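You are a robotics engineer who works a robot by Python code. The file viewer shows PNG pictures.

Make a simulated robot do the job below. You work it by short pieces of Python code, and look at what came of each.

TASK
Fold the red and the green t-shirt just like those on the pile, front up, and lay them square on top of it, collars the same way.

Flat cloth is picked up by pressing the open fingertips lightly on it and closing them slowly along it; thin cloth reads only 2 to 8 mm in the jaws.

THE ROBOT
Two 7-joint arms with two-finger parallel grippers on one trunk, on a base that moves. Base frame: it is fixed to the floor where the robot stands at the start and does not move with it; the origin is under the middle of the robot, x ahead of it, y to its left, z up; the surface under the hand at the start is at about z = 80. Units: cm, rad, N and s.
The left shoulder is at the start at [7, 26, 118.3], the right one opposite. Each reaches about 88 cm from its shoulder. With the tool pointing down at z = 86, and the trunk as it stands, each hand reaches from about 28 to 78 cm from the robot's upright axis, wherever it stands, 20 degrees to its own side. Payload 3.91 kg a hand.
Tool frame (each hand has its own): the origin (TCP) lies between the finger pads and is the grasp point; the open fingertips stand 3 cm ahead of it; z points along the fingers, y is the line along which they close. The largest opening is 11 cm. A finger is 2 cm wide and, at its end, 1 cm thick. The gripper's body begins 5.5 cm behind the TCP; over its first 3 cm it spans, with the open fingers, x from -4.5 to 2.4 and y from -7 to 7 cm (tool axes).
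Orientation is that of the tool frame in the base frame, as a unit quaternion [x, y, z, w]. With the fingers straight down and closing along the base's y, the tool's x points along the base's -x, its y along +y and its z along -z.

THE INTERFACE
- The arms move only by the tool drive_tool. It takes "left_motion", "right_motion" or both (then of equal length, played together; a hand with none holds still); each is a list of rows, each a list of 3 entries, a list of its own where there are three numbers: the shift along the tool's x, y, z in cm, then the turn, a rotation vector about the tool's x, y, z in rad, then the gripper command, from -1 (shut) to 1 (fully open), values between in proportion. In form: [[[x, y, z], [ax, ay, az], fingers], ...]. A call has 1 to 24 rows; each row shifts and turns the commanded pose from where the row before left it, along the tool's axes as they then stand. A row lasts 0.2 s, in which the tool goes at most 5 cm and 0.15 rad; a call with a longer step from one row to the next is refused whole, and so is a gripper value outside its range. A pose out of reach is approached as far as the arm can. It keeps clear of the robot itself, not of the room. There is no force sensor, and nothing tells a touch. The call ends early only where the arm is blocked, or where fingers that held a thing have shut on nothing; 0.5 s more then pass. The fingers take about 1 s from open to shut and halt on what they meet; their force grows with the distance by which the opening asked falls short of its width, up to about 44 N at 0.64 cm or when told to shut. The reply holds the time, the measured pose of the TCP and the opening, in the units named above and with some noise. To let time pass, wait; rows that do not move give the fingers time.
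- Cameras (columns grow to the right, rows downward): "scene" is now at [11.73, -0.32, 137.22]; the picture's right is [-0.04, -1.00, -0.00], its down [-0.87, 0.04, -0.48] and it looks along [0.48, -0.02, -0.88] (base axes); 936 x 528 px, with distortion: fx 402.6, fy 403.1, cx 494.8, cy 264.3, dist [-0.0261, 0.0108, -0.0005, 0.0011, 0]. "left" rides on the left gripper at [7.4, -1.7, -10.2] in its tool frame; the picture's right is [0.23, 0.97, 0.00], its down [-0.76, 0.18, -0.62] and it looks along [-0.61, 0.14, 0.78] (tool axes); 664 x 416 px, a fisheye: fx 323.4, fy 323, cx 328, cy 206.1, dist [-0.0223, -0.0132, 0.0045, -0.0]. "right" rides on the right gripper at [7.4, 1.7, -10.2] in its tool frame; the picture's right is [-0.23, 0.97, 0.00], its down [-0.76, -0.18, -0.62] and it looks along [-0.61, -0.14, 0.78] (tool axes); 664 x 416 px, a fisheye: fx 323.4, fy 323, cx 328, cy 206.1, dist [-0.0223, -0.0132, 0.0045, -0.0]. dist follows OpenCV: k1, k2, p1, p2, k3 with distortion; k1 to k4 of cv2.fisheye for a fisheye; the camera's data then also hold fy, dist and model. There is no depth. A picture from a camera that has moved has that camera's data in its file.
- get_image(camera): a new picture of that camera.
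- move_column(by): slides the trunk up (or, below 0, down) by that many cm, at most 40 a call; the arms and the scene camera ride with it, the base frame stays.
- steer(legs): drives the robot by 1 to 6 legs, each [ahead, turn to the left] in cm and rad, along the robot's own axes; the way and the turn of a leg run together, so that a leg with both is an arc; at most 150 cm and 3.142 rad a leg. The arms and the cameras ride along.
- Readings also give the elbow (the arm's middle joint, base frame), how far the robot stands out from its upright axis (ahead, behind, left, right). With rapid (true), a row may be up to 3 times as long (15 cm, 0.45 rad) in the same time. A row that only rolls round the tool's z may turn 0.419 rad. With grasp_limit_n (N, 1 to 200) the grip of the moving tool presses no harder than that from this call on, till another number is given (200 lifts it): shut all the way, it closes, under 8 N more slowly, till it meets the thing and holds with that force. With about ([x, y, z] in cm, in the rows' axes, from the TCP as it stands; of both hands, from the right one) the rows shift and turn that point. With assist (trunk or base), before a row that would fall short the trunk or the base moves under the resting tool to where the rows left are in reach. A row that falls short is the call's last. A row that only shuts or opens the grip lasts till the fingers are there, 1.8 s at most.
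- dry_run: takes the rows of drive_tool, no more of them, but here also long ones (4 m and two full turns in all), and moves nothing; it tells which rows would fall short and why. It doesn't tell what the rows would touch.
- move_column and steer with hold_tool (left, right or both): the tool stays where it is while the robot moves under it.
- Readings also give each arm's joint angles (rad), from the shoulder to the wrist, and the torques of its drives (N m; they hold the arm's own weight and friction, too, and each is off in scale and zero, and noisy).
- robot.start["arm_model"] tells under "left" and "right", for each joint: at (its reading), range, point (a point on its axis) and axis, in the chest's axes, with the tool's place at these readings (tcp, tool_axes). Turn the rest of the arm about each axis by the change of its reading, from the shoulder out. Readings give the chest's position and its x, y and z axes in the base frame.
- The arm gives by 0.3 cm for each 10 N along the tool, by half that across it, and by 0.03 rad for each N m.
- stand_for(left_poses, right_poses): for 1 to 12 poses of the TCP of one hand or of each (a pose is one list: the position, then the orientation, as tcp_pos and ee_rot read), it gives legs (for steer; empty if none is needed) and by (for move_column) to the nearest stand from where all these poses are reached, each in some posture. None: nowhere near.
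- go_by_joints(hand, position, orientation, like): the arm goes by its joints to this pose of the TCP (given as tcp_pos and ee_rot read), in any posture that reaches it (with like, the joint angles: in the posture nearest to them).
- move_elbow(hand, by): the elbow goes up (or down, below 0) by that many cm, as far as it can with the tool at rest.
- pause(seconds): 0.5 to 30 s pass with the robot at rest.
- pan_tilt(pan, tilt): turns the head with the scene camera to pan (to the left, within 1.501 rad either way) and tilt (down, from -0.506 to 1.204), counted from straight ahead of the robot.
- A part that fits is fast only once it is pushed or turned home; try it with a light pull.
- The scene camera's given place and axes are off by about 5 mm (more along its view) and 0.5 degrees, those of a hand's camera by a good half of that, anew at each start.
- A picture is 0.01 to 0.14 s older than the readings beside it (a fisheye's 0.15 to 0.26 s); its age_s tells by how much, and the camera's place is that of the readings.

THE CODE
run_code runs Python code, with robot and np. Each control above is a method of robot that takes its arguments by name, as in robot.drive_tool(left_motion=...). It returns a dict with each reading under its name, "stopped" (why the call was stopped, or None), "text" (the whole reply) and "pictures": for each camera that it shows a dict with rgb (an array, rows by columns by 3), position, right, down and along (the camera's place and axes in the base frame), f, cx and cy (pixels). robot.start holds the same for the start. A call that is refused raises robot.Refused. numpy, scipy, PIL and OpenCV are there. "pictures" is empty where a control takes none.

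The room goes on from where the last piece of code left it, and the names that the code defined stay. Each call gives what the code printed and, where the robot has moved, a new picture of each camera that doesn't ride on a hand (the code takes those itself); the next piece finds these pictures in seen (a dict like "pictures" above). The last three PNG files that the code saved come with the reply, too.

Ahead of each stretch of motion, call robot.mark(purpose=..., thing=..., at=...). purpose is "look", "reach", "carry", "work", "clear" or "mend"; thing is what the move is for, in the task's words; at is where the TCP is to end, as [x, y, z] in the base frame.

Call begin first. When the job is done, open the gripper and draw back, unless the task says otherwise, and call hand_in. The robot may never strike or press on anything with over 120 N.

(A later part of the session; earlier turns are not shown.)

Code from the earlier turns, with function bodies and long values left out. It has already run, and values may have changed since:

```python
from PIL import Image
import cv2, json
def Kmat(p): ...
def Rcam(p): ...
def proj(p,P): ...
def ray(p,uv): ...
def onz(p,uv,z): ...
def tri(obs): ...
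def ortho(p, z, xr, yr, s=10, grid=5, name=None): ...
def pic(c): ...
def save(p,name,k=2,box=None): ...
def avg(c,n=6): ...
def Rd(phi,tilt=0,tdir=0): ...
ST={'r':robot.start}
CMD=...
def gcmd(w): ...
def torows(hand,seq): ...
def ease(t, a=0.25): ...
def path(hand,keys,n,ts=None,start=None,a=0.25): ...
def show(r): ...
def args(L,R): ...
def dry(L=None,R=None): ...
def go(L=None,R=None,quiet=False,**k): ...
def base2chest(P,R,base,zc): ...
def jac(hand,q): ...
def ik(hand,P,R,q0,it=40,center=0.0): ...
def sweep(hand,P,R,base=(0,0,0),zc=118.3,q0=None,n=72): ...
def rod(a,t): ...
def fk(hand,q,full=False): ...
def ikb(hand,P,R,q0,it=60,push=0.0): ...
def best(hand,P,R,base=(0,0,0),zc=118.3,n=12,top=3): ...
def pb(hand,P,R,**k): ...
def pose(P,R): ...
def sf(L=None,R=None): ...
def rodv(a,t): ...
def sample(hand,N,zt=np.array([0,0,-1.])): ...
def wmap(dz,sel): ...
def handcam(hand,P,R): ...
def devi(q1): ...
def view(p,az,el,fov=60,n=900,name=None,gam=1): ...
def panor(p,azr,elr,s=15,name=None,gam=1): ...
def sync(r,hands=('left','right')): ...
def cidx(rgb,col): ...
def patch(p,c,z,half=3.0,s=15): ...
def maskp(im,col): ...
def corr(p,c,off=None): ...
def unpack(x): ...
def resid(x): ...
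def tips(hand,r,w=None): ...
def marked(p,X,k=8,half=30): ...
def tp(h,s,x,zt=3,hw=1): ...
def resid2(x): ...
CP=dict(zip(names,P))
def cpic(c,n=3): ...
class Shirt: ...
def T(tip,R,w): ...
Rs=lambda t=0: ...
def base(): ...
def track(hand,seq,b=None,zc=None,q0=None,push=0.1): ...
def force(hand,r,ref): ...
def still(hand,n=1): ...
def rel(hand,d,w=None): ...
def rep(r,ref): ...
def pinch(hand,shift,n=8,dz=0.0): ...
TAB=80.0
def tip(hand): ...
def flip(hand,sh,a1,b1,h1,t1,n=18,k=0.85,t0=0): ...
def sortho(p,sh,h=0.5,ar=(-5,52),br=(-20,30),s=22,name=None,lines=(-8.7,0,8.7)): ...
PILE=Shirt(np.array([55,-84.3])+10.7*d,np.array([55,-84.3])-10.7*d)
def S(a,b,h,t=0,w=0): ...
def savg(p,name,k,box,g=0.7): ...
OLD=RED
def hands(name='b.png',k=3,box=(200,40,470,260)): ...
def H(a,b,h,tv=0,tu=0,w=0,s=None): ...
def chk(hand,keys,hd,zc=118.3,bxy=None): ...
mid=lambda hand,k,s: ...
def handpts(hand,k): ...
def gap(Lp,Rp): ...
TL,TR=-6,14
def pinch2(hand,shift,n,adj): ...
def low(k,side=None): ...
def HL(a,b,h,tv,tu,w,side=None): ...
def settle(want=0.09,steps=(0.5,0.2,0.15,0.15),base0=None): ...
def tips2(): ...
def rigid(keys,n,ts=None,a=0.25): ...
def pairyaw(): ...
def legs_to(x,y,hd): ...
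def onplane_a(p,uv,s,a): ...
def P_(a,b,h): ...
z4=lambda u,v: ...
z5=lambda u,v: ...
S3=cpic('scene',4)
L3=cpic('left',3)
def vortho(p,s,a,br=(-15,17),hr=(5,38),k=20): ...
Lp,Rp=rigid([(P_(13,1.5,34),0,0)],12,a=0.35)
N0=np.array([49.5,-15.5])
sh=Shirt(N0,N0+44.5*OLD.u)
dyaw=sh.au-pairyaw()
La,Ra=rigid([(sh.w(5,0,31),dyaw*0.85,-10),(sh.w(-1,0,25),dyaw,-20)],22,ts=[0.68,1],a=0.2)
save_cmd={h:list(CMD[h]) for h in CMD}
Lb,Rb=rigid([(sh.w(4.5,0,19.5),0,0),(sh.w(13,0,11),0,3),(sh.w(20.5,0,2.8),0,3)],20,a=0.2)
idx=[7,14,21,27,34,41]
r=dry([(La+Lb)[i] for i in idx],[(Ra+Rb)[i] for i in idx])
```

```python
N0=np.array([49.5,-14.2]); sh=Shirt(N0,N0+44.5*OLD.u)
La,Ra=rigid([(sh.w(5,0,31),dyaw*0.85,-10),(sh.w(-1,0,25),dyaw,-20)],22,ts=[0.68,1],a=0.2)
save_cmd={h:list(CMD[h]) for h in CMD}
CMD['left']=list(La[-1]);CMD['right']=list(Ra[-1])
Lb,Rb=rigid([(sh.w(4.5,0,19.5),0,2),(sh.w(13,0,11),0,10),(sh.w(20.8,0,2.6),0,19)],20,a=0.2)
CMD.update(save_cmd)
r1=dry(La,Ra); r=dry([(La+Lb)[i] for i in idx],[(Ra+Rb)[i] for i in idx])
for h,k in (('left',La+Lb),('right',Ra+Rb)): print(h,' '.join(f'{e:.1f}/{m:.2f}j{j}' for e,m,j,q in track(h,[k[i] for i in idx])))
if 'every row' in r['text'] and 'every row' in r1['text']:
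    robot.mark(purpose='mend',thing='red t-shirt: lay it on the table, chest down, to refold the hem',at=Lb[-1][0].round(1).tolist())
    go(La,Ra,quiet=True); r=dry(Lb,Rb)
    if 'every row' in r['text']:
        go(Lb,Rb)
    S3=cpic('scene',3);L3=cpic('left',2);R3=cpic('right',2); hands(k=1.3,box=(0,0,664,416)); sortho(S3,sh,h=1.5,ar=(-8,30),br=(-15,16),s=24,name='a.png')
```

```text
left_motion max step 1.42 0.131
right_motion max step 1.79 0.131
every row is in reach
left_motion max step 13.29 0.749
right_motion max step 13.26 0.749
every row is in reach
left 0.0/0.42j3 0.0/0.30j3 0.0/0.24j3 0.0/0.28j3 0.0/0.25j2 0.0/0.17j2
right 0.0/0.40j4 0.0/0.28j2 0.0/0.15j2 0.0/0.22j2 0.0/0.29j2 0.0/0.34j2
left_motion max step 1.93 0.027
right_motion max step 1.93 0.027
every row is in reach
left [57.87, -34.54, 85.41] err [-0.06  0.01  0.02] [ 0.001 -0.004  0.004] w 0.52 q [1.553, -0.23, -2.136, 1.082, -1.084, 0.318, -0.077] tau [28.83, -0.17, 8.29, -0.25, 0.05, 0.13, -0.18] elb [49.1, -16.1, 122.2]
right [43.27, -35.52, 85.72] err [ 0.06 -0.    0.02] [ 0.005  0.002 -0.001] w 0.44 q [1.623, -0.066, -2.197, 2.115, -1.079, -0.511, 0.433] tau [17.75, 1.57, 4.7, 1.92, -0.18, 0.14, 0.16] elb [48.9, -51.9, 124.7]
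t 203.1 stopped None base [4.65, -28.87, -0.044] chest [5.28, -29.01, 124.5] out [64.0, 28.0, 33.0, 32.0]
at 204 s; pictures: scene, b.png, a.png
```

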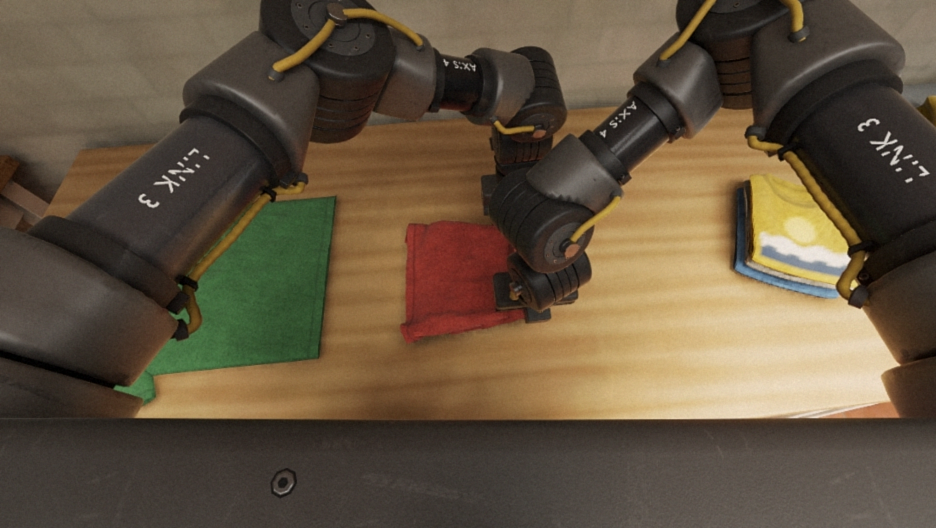

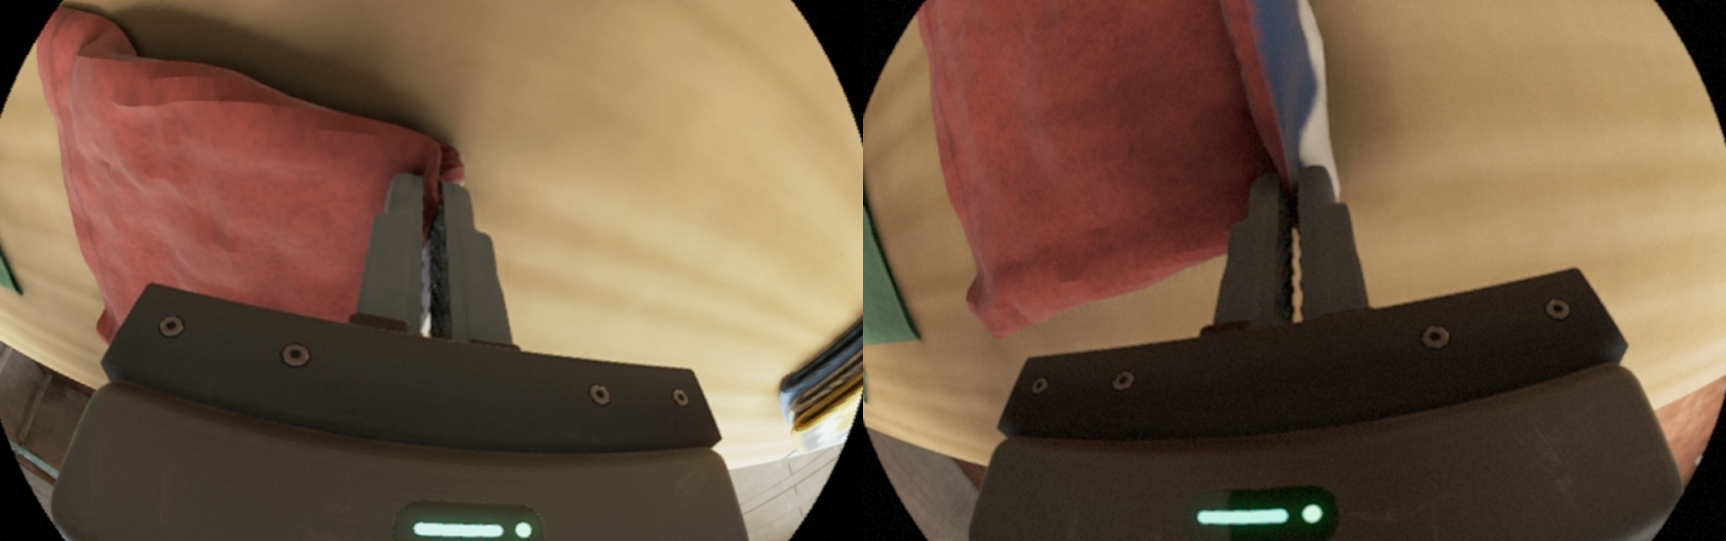

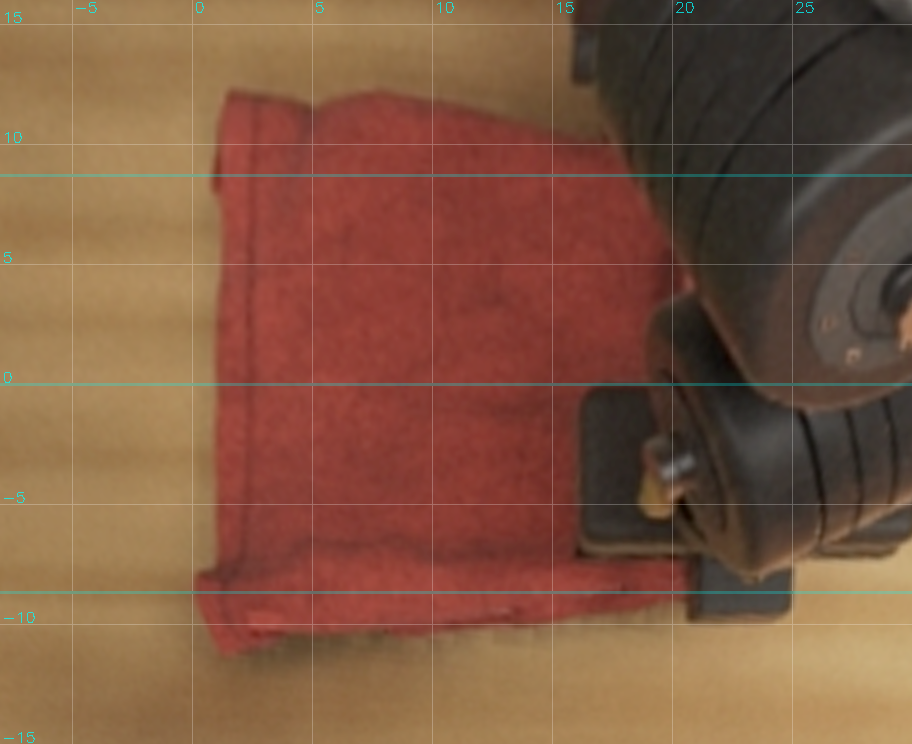

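```python
al,bl=sh.ab(tip('left')); ar_,br_=sh.ab(tip('right'))
Lp=path('left',[H(al,bl,2.5,TL,0,3.0)],4,a=0.1); Rp=path('right',[H(ar_,br_,2.8,TR,0,3.0)],4,a=0.1)
Lp+=path('left',[H(al-1,bl+1,7,TL,0,3),H(10,14,11,TL,0,3.5),H(-4,17,12,TL,0,4)],18,start=Lp[-1],ts=[0.22,0.6,1],a=0.15)
Rp+=path('right',[H(ar_-1,br_,7,TR,0,3),H(11,-4,7.5,8,0,3.6),H(3.9,0.3,3.5,0,0,3.8)],18,start=Rp[-1],ts=[0.22,0.6,1],a=0.15)
print(gap(Lp,Rp)); r=dry(Lp,Rp)
if 'every row' in r['text']:
    robot.mark(purpose='mend',thing='red t-shirt: middle of the hem, to open the hem half',at=Rp[-1][0].round(1).tolist())
    ref=go(Lp,Rp); S3=cpic('scene',3);L3=cpic('left',3);R3=cpic('right',2); hands(k=1.3,box=(0,0,664,416)); savg(L3,'a.png',4,(330,0,664,300),0.7)
```

```text
3.6
left_motion max step 2.5 0.008
right_motion max step 1.99 0.023
every row is in reach
left [66.5, -9.06, 94.96] err [-0.02  0.04 -0.02] [-0.001  0.003  0.   ] w 3.92 q [1.777, 0.291, -2.206, 1.265, -1.124, 0.45, -0.483] tau [31.15, 0.64, 8.4, -0.86, -0.25, 0.28, -0.03] elb [50.3, 3.6, 130.5]
right [50.05, -18.09, 86.52] err [ 0.   -0.02  0.02] [ 0.002 -0.004 -0.002] w 3.59 q [1.569, -0.414, -2.07, 1.232, -1.094, 0.155, 0.007] tau [18.56, 0.1, 5.05, -0.51, 0.16, 0.25, 0.15] elb [45.4, -39.1, 123.21]
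t 212.3 stopped None base [4.65, -28.87, -0.044] chest [5.31, -29.02, 124.72] out [71.0, 28.0, 43.0, 34.0]
at 212 s; pictures: scene, b.png, a.png
```

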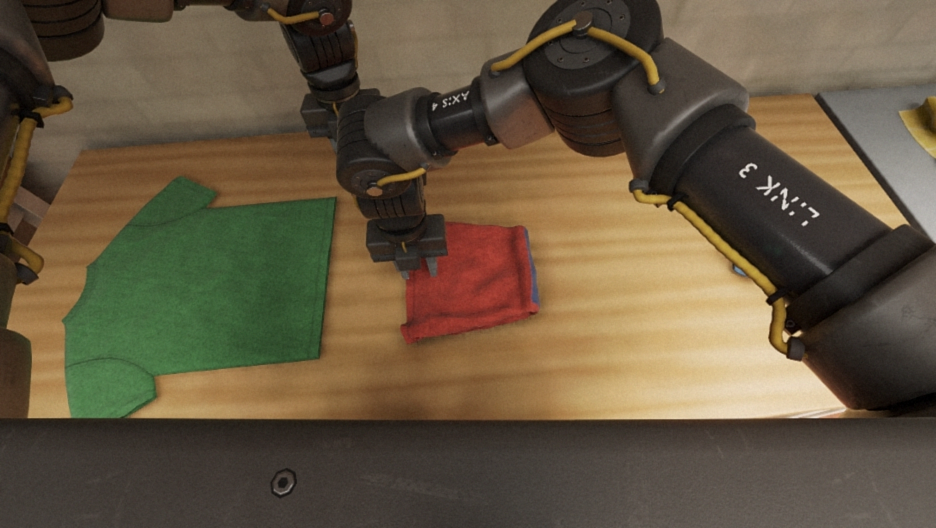

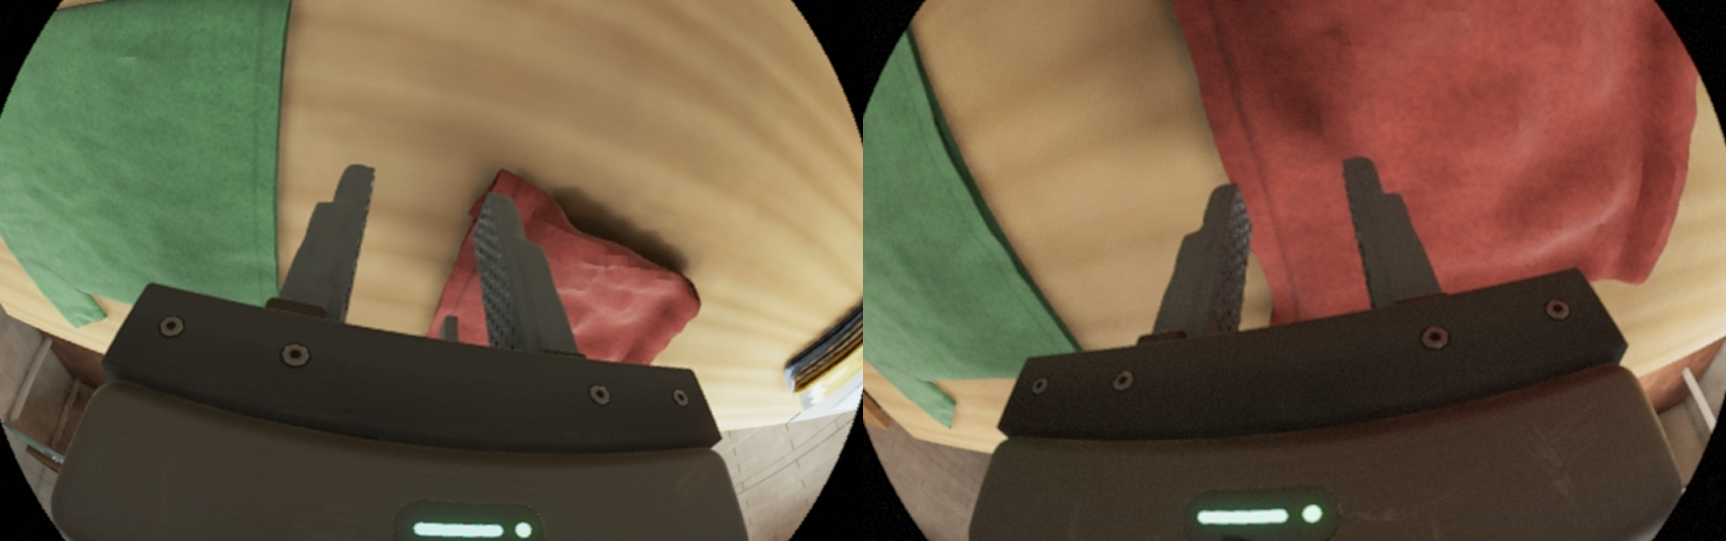

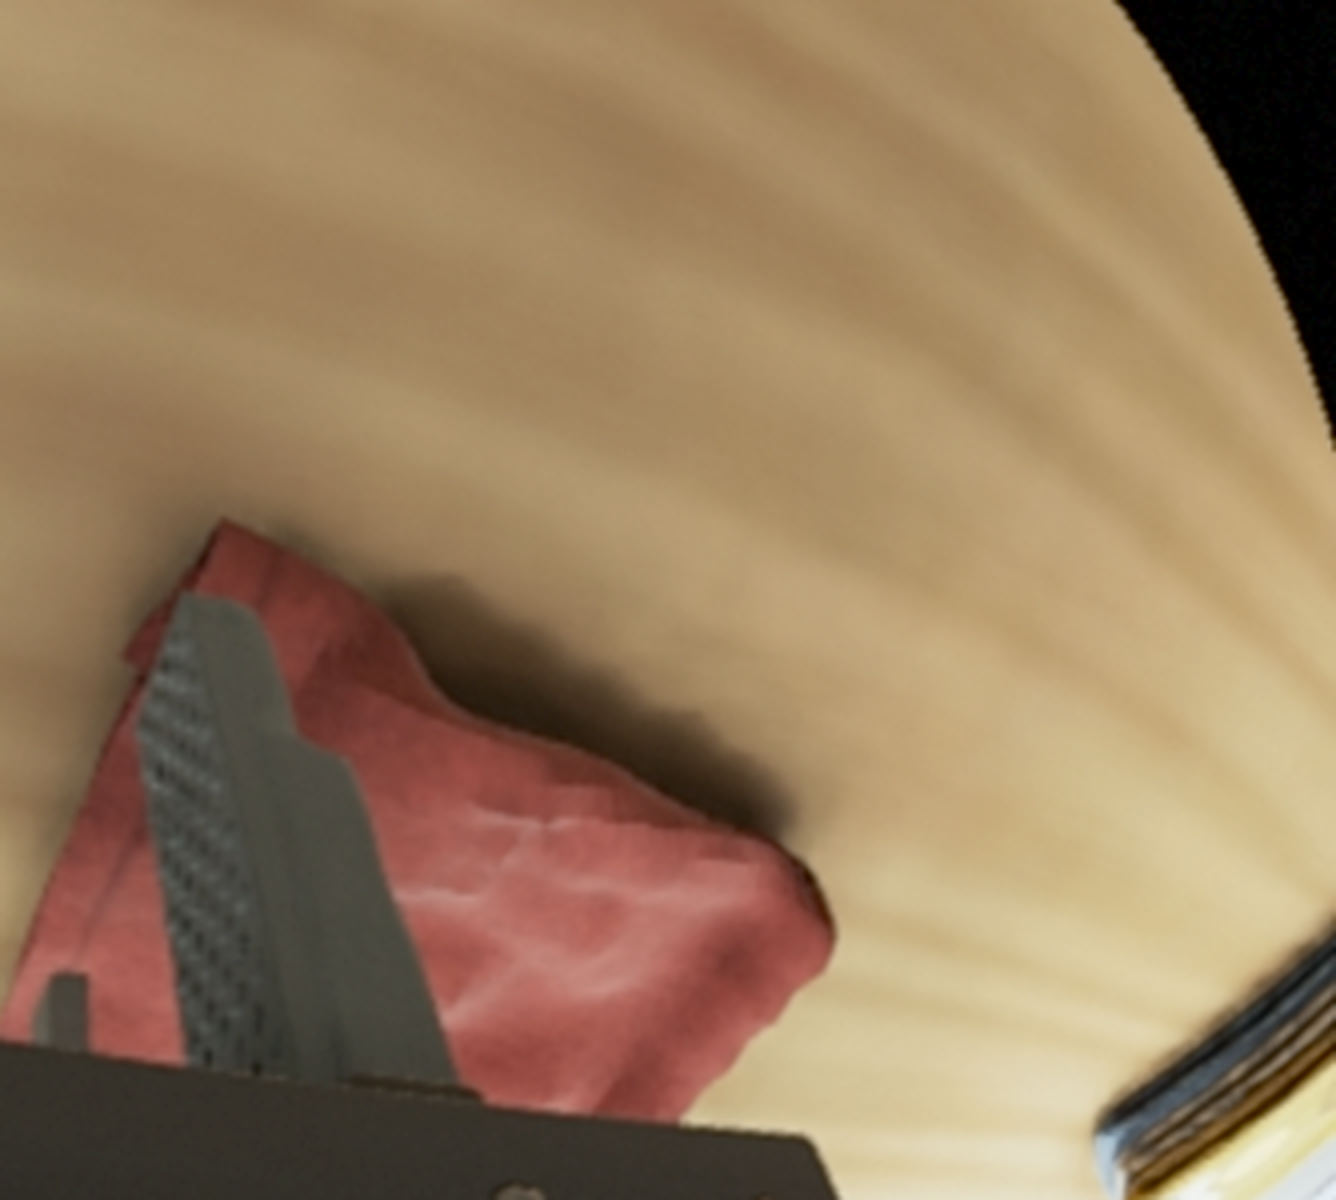

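```python
def touch(hand,steps,want=0.09):
    for d in steps:
        seq=[rel(hand,[0,0,-d/2]),rel(hand,[0,0,-d])] if d>0.5 else [rel(hand,[0,0,-d])]
        r=go(seq if hand=='left' else None,seq if hand=='right' else None,quiet=True); dz=r[hand+'_tcp_pos'][2]-CMD[hand][0][2]
        print(round(tip(hand)[2]-TAB,2),round(dz,2),end='; ')
        if dz>=want: break
    return dz
robot.mark(purpose='mend',thing='red t-shirt: pinch the middle of the hem',at=sh.w(4.2,0.3,3.4).round(1).tolist())
go(None,path('right',[H(4.1,0.3,1.4,0,0,3.9)],5),quiet=True)
dz=touch('right',(0.35,0.3,0.25,0.2,0.15),0.1)
R3=cpic('right',2); savg(R3,'a.png',3,(150,0,520,280),0.7)
```

```text
1.05 -0.0; 0.75 -0.02; 0.5 0.02; 0.3 0.07; 0.15 0.17;
at 217 s; pictures: scene, a.png
```

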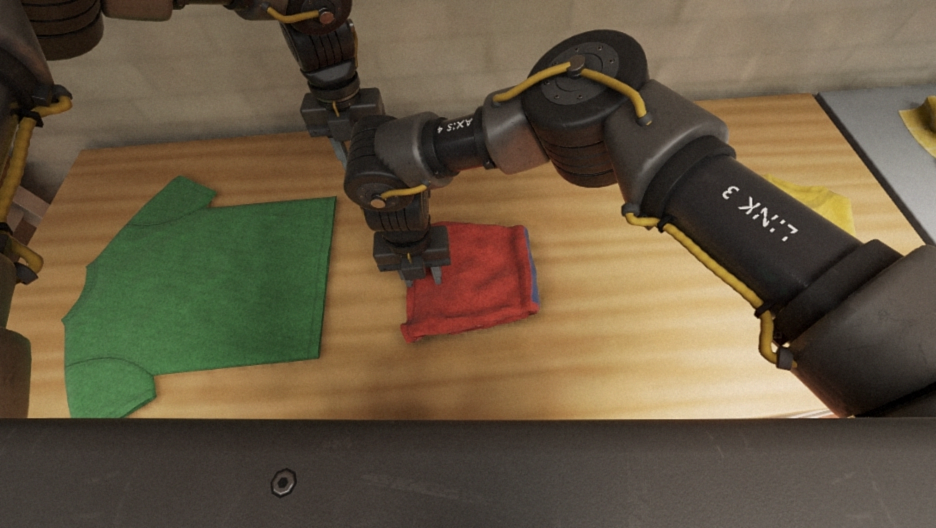

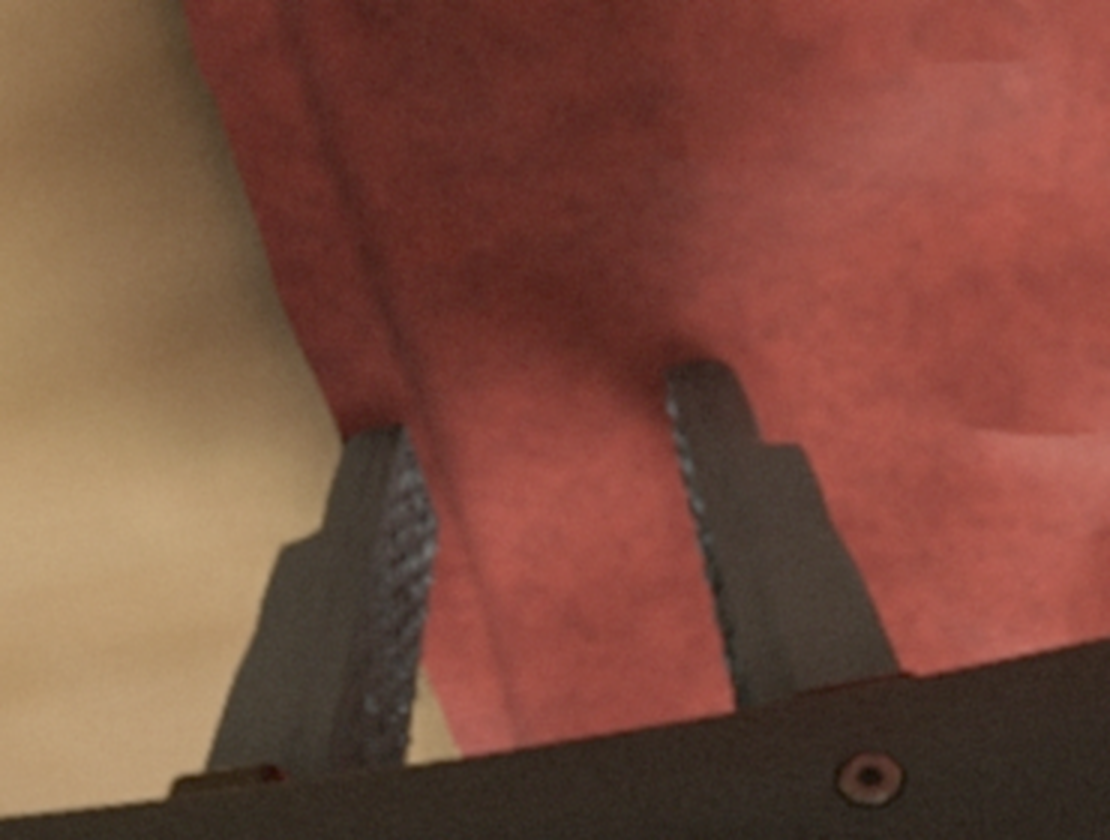

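```python
import inspect
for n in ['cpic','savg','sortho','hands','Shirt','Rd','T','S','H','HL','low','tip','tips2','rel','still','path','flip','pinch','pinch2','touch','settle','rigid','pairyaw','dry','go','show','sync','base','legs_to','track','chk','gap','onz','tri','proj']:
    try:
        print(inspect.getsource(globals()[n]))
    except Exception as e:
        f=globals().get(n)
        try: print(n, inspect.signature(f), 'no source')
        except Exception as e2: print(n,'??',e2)
```

```text
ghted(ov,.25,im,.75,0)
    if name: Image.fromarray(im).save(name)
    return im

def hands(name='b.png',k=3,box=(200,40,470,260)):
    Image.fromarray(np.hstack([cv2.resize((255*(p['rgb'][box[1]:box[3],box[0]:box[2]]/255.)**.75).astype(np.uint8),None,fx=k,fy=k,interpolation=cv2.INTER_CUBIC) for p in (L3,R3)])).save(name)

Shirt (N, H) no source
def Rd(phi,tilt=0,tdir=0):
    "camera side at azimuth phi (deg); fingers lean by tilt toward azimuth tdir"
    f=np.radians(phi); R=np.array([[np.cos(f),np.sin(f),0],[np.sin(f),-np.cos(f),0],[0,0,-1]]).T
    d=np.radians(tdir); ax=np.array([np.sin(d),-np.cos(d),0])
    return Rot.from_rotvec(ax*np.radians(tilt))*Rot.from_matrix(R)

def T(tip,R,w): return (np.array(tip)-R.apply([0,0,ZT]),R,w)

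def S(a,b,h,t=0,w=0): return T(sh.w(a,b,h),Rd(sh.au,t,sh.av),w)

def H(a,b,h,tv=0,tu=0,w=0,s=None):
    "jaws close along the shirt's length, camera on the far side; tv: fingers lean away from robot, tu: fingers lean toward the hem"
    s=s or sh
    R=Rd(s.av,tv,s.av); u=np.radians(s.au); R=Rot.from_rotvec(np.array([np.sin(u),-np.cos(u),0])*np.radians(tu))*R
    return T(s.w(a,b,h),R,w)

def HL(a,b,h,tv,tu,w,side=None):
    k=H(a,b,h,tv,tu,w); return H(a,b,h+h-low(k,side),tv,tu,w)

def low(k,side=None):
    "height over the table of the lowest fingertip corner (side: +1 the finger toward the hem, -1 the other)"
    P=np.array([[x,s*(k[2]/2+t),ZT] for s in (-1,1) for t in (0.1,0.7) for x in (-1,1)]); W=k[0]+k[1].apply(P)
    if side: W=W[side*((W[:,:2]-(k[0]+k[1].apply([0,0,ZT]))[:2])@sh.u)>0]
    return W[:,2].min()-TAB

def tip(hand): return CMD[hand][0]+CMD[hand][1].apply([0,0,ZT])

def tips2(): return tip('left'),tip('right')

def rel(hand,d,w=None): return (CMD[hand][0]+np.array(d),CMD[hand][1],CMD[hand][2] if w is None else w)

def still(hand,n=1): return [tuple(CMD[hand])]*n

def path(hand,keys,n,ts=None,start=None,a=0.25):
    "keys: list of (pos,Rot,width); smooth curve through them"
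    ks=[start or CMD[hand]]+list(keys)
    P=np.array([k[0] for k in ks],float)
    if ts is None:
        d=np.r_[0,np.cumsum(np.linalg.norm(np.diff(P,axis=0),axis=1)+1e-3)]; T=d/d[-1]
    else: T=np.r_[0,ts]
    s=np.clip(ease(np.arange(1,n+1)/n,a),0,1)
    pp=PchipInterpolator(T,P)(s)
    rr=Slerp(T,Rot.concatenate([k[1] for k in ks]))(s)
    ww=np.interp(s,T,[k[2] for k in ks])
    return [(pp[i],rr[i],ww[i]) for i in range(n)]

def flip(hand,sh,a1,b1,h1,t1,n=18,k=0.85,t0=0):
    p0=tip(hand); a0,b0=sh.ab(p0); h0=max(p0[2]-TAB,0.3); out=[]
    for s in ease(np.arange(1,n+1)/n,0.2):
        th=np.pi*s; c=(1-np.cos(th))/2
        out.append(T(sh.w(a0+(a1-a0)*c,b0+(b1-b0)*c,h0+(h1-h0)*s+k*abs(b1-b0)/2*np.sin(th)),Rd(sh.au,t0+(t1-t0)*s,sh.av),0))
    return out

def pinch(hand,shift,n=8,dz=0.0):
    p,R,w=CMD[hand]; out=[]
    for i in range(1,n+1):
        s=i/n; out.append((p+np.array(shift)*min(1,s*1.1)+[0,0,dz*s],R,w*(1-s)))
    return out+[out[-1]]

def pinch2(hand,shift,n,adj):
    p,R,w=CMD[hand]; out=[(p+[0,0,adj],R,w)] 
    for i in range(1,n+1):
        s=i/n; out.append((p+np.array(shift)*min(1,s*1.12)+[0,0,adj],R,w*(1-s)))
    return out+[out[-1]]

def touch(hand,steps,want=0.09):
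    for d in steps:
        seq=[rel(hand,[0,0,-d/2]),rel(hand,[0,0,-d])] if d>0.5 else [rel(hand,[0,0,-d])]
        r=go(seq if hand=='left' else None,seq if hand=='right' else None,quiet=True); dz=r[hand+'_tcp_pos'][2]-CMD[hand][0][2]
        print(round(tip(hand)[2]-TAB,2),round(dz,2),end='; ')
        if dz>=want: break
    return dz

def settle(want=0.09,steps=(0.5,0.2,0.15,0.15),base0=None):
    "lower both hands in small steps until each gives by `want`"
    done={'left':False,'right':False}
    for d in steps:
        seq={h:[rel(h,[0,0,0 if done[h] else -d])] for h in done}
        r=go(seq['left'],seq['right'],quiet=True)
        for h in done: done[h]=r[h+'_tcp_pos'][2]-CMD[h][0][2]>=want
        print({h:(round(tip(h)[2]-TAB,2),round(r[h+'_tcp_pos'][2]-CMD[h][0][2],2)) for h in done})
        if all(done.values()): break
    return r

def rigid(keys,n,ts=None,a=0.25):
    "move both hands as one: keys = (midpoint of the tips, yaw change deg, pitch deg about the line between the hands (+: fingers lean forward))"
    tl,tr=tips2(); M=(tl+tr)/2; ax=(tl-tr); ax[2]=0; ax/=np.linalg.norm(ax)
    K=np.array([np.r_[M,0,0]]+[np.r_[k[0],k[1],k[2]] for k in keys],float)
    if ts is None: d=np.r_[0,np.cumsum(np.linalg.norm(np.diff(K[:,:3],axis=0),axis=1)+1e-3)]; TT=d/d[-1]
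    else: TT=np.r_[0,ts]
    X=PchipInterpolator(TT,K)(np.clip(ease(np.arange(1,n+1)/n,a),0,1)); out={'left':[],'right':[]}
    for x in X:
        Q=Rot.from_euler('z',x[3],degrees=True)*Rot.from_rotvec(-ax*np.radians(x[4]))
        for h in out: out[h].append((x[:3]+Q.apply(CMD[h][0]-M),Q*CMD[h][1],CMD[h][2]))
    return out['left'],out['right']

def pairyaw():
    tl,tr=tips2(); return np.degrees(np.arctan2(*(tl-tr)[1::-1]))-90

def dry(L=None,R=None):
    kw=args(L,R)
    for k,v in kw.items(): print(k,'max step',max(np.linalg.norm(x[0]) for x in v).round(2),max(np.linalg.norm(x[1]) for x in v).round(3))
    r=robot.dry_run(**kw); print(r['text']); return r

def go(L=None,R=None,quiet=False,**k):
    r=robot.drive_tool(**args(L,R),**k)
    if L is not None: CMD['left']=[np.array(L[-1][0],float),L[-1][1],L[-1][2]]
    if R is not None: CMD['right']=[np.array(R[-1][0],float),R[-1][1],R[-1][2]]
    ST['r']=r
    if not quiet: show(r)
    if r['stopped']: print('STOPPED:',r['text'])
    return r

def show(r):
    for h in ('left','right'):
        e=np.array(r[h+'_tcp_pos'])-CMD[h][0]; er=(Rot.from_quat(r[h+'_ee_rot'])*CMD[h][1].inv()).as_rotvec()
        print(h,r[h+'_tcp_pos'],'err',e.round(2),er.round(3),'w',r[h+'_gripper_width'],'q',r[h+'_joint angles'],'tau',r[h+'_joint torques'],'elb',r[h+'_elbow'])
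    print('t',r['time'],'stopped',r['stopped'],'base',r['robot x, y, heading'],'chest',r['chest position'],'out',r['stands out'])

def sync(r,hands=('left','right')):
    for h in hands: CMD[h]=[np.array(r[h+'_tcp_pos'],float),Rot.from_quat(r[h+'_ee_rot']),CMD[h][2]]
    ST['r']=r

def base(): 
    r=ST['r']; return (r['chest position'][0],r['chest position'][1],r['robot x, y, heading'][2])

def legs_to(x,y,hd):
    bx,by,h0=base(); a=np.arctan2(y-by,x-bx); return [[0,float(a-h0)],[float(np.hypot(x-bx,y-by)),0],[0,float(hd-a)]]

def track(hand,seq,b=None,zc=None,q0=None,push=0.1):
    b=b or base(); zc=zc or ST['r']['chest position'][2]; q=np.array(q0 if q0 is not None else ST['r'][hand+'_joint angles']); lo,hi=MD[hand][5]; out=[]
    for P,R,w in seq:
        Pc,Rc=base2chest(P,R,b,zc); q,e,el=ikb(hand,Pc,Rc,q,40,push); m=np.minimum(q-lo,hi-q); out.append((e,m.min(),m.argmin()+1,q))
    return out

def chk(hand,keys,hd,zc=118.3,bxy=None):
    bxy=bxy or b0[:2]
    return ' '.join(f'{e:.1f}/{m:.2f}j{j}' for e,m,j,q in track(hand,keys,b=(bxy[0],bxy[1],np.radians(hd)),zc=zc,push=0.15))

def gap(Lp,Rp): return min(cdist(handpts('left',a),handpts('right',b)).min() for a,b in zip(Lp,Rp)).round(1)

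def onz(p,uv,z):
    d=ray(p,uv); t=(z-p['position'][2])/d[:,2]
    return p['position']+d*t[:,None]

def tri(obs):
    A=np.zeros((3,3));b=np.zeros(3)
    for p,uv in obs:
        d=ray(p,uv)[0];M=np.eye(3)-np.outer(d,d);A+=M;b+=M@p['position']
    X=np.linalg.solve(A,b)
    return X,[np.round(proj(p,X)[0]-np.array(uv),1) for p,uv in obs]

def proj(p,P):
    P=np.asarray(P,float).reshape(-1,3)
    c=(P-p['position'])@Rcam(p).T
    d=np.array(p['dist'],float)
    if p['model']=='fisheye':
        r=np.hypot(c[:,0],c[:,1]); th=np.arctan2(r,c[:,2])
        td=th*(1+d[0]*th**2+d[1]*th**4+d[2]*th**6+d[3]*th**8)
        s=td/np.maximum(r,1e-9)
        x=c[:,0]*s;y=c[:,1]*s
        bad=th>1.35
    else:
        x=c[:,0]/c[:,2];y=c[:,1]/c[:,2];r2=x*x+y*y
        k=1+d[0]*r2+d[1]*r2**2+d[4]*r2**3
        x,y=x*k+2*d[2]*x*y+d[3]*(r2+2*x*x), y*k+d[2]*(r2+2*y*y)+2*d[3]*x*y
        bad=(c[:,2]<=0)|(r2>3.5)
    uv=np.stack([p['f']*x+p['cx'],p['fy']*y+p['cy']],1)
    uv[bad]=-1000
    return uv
at 217 s; pictures: none, as the robot has not moved
```

```python
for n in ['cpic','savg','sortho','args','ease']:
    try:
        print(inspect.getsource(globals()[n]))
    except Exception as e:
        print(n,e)
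print(sh.N if hasattr(sh,'N') else vars(sh)); print(vars(sh)); print(vars(PILE)); print(vars(OLD)); print(CP)
p=cpic('scene',3)
sortho(p,sh,1.0,(-10,50),(-30,30),14,'a.png')
savg(p,'c.png',1.5)
L3=cpic('left',2);R3=cpic('right',2)
Image.fromarray(np.hstack([L3['rgb'],R3['rgb']])).save('b.png')
```

```text
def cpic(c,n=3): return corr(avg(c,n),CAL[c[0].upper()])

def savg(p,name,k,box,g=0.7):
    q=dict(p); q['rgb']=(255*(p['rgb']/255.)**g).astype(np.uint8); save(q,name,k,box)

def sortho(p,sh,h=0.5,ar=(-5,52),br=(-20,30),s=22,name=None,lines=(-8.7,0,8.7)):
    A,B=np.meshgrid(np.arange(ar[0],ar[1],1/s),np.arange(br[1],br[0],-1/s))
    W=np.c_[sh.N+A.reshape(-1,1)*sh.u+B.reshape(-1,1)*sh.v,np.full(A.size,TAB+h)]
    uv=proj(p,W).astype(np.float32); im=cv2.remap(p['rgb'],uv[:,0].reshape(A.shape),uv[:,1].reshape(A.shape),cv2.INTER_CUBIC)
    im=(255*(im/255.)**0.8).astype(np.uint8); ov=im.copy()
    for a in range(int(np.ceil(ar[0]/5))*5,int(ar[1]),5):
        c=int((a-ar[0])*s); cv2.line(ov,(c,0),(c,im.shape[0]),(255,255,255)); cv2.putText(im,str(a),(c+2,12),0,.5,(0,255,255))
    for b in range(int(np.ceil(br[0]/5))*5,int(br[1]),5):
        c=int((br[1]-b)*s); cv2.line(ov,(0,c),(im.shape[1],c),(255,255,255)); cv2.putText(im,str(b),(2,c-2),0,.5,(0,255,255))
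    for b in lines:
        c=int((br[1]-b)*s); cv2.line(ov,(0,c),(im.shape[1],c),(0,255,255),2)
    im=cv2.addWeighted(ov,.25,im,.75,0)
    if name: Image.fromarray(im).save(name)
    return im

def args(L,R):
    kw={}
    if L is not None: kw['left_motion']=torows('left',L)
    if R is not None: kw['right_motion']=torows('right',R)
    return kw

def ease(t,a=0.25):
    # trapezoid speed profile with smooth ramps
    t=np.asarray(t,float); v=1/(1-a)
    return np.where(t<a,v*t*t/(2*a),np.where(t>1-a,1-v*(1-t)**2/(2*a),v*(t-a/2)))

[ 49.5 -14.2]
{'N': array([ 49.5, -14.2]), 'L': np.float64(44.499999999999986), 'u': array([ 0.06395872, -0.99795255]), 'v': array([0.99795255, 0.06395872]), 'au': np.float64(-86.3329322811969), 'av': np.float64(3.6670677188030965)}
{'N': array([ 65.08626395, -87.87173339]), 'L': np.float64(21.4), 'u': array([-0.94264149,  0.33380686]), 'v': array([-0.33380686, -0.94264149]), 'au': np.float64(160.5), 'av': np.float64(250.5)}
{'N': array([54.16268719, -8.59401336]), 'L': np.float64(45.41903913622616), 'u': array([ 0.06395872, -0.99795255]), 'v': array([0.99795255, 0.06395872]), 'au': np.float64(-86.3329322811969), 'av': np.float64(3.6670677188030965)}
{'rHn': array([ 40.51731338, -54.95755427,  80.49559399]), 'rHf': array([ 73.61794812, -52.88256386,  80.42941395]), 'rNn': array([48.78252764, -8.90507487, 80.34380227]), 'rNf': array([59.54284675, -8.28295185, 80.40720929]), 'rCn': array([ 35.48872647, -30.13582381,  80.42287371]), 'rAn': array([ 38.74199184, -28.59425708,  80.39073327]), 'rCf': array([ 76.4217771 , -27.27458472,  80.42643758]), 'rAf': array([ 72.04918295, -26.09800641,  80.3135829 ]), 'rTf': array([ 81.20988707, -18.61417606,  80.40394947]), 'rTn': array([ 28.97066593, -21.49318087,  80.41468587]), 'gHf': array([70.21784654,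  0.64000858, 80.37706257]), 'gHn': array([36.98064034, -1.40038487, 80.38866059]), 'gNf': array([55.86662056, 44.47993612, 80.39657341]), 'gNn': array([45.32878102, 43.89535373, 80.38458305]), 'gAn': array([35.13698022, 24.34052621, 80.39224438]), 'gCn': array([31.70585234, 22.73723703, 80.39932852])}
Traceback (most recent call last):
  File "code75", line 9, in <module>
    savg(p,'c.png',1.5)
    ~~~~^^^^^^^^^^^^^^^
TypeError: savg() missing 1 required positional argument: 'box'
at 221 s; pictures: a.png
```

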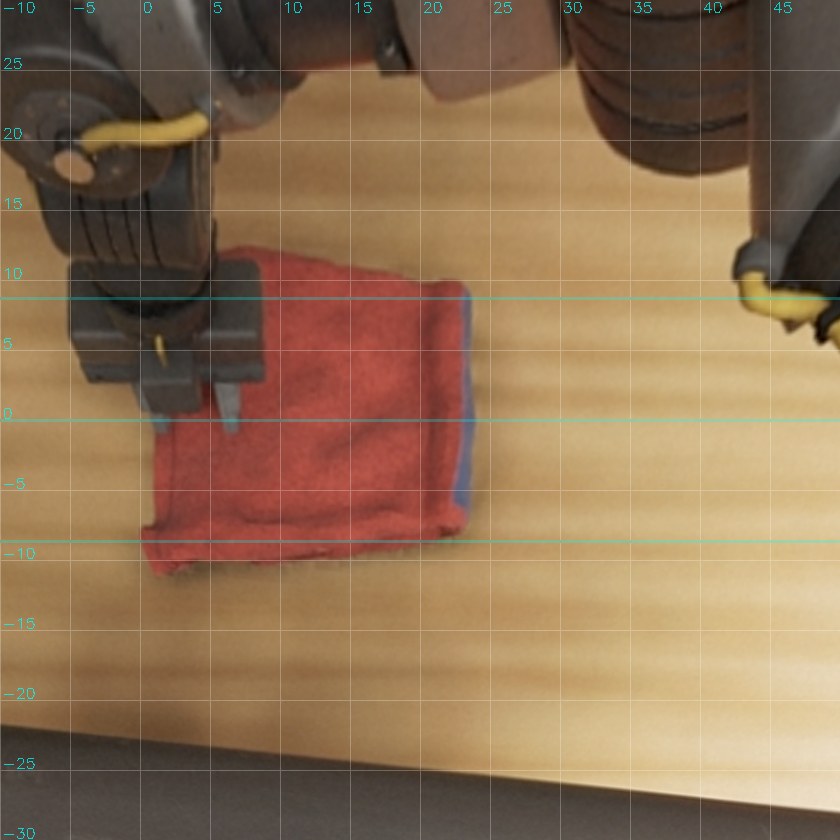

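```python
L3=cpic('left',2);R3=cpic('right',2)
Image.fromarray(np.hstack([L3['rgb'],R3['rgb']])).resize((1992,624),Image.BICUBIC).save('b.png')
Image.fromarray(p['rgb']).save('c.png')
show(ST['r']); print(CMD)
```

```text
left [66.46, -9.08, 95.0] err [-0.06  0.02  0.02] [-0.001  0.001  0.   ] w 3.92 q [1.778, 0.291, -2.206, 1.265, -1.126, 0.452, -0.483] tau [29.99, -0.31, 8.42, -1.56, -0.21, 0.21, -0.17] elb [50.3, 3.6, 130.5]
right [50.08, -18.3, 83.32] err [ 0.02 -0.03  0.17] [-0.002 -0.004 -0.002] w 3.89 q [1.464, -0.408, -2.049, 1.148, -1.133, 0.082, -0.079] tau [17.04, -1.14, 4.37, 0.15, 0.13, 0.17, 0.2] elb [45.1, -39.2, 119.6]
t 216.6 stopped None base [4.65, -28.87, -0.044] chest [5.26, -29.02, 124.6] out [71.0, 28.0, 43.0, 34.0]
{'left': [array([66.52230173, -9.10083508, 94.98356569]), Rotation.from_matrix(array([[ 9.92485657e-01,  6.39587189e-02, -1.04314446e-01],
                            [ 6.36083464e-02, -9.97952545e-01, -6.68550660e-03],
                            [-1.04528463e-01, -1.30104261e-18, -9.94521895e-01]])), np.float64(4.0)], 'right': [array([ 50.06161651, -18.27241782,  83.15      ]), Rotation.from_matrix(array([[ 9.97952545e-01,  6.39587189e-02, -2.72302286e-37],
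                            [ 6.39587189e-02, -9.97952545e-01,  8.50622173e-36],
                            [ 2.72302286e-37, -8.50622173e-36, -1.00000000e+00]])), np.float64(3.9)]}
at 222 s; pictures: b.png, c.png
```

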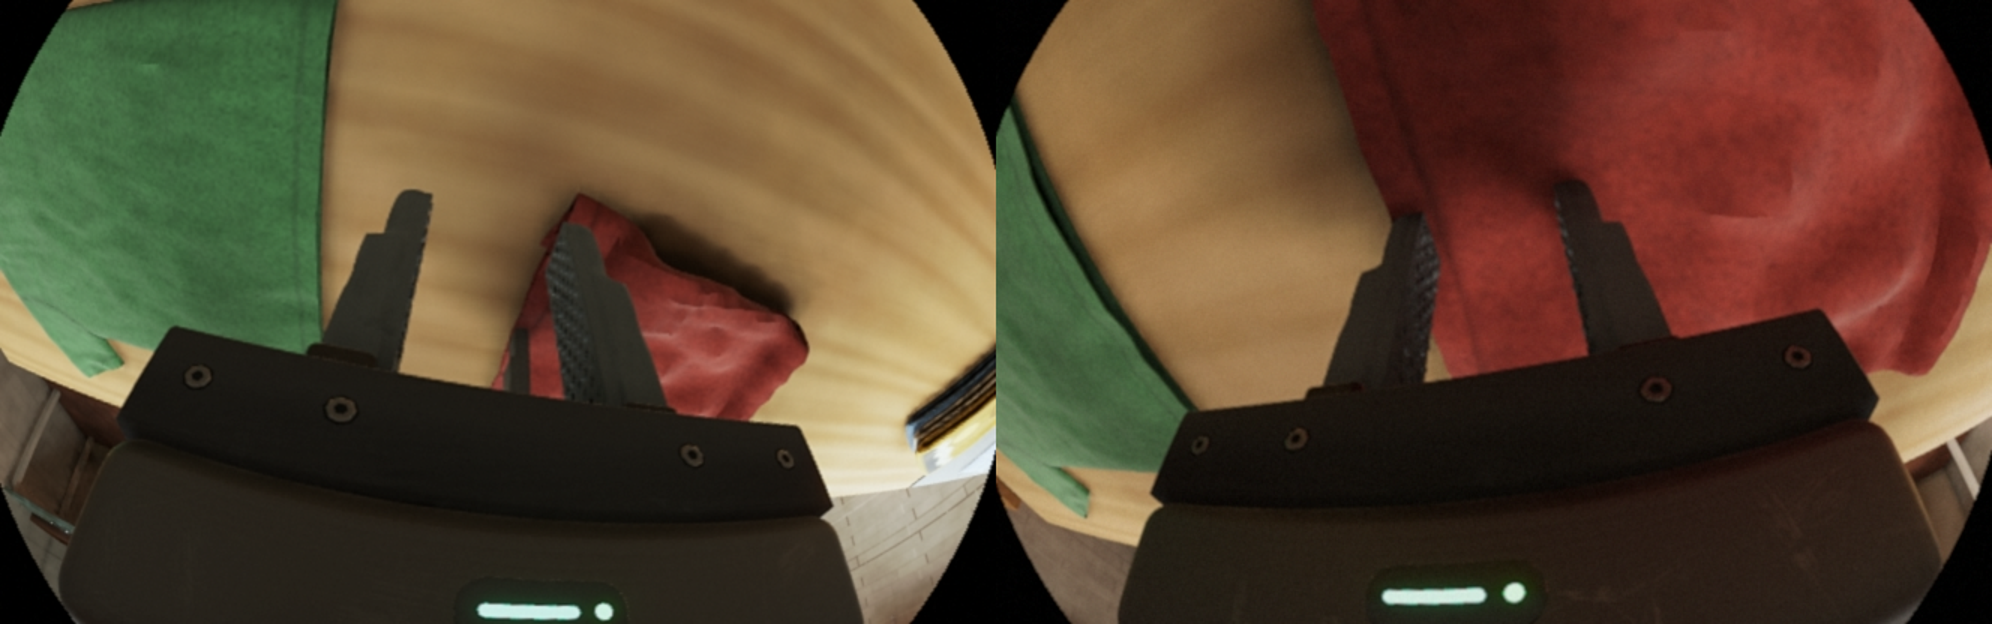

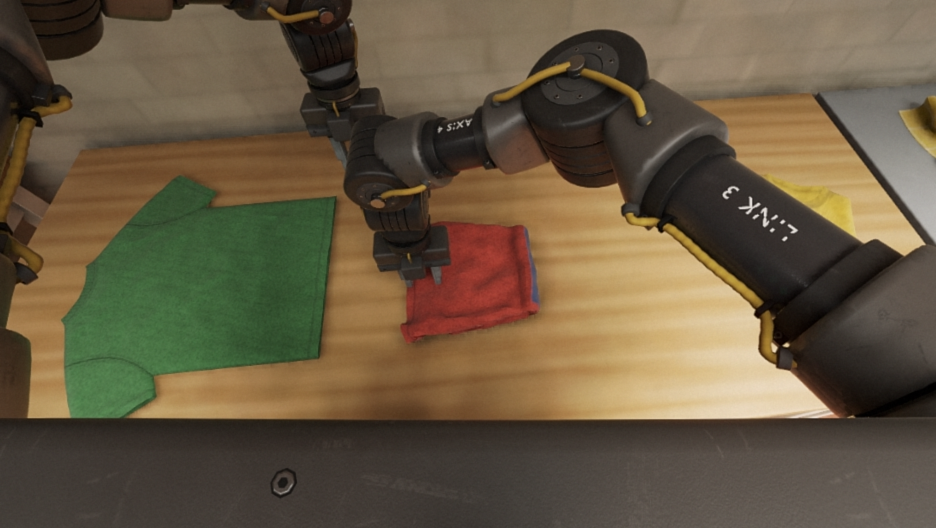

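```python
u3=np.r_[sh.u,0]; v3=np.r_[sh.v,0]
robot.mark(purpose='mend',thing='red t-shirt',at=list(map(float,CMD['right'][0]+1.7*u3)))
r=go(None,pinch2('right',1.7*u3,8,0))
R3=cpic('right',2)
keys=[H(9,0.3,8,0,0,0),H(20,0.3,15,0,4,0),H(33,0.3,11,0,12,0),H(39.5,0.3,2.0,0,20,0)]
Rp=path('right',keys,20)
print(chk('right',Rp[::3],np.degrees(base()[2]),zc=124.6,bxy=base()[:2]))
dry(None,Rp)
hands()
```

```text
left [66.46, -9.06, 94.99] err [-0.06  0.04  0.01] [-0.001  0.001  0.   ] w 3.92 q [1.78, 0.291, -2.206, 1.265, -1.126, 0.452, -0.483] tau [31.03, -0.2, 9.01, -1.15, -0.1, 0.36, -0.16] elb [50.3, 3.6, 130.5]
right [50.11, -19.85, 83.33] err [-0.06  0.12  0.18] [-0.002 -0.008  0.004] w 0.37 q [1.471, -0.361, -2.04, 1.218, -1.131, 0.051, -0.066] tau [17.39, 0.35, 4.32, 0.98, -0.2, 0.34, 0.24] elb [45.9, -40.8, 119.8]
t 224.6 stopped None base [4.65, -28.87, -0.044] chest [5.26, -29.0, 124.58] out [71.0, 28.0, 43.0, 33.0]
0.0/0.06j2 0.0/0.11j2 0.0/0.22j2 0.0/0.38j2 0.0/0.36j5 0.0/0.30j5 0.0/0.26j5
right_motion max step 3.35 0.039
every row is in reach
at 225 s; pictures: scene, b.png
```

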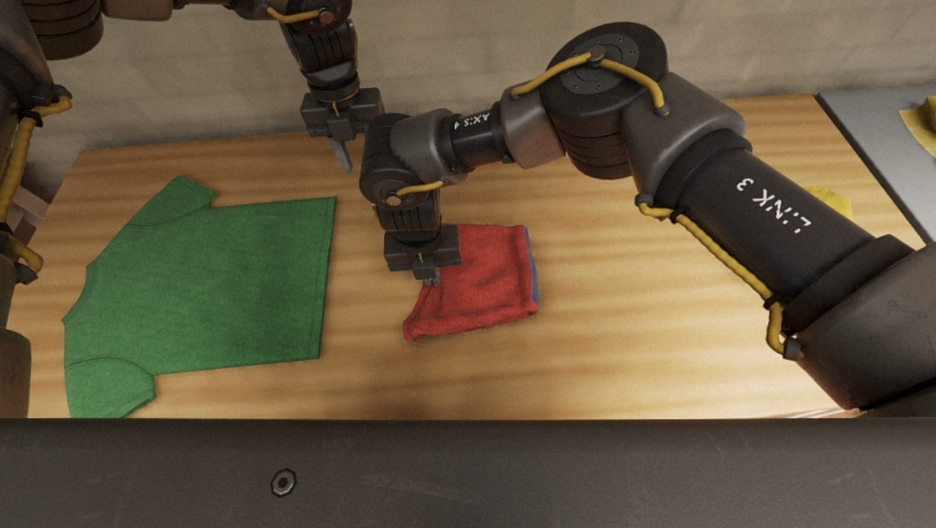

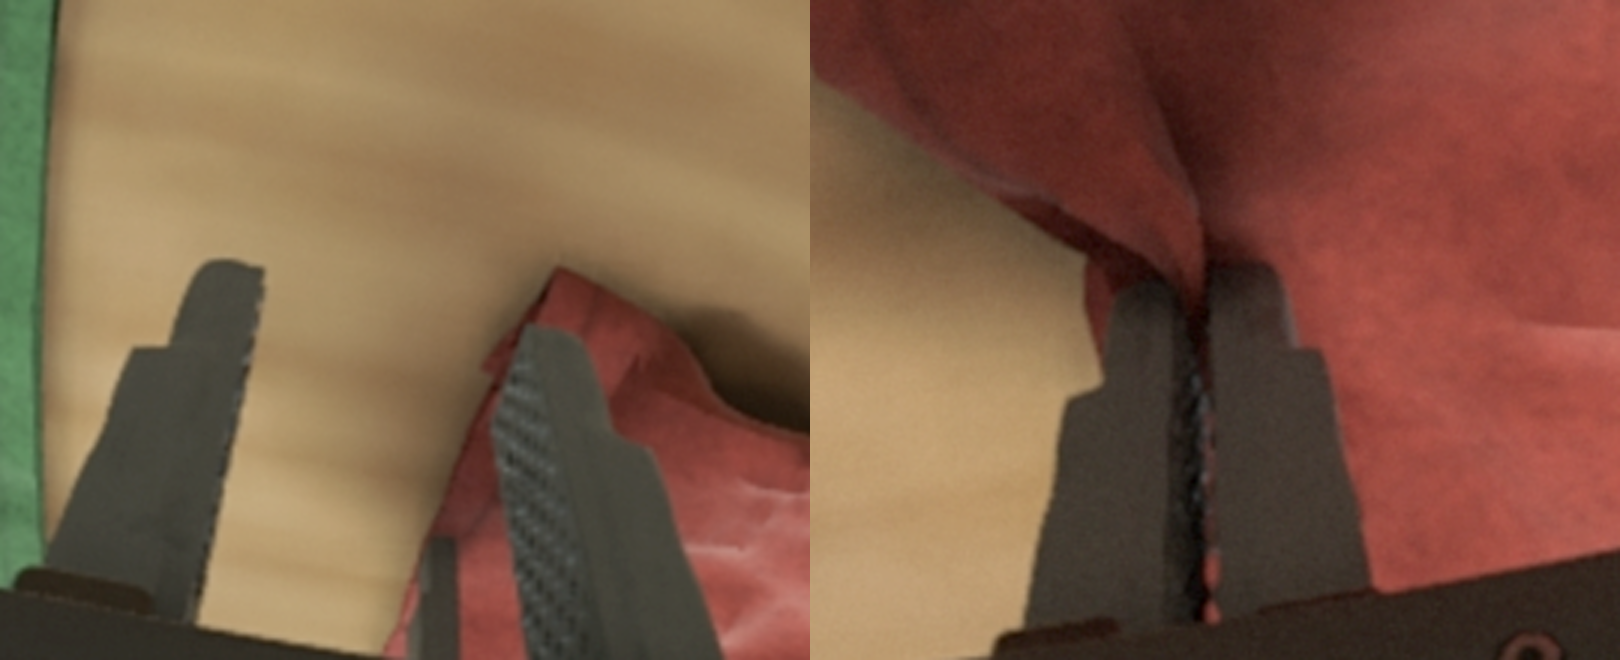

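```python
robot.mark(purpose='mend',thing='red t-shirt',at=list(map(float,Rp[-1][0])))
r=go(None,Rp)
p=cpic('scene',3)
sortho(p,sh,1.0,(-8,52),(-20,20),20,'a.png')
L3=cpic('left',2);R3=cpic('right',2)
Image.fromarray(np.hstack([L3['rgb'],R3['rgb']])).resize((1992,624),Image.BICUBIC).save('b.png')
```

```text
left [66.49, -9.12, 94.94] err [-0.03 -0.02 -0.04] [-0.001  0.003  0.   ] w 3.92 q [1.773, 0.29, -2.206, 1.264, -1.122, 0.449, -0.483] tau [31.23, -0.08, 7.94, -1.39, -0.25, 0.27, -0.15] elb [50.3, 3.49, 130.5]
right [52.24, -52.56, 84.84] err [-0.02  0.02  0.02] [ 0.001 -0.001  0.001] w 0.37 q [1.627, 0.173, -2.272, 1.745, -1.223, -0.105, -0.12] tau [21.61, 1.49, 4.39, 1.0, -0.77, 0.17, 0.23] elb [48.6, -61.2, 125.0]
t 229.1 stopped None base [4.65, -28.87, -0.044] chest [5.29, -29.01, 124.86] out [71.0, 28.0, 43.0, 37.0]
at 229 s; pictures: scene, a.png, b.png
```

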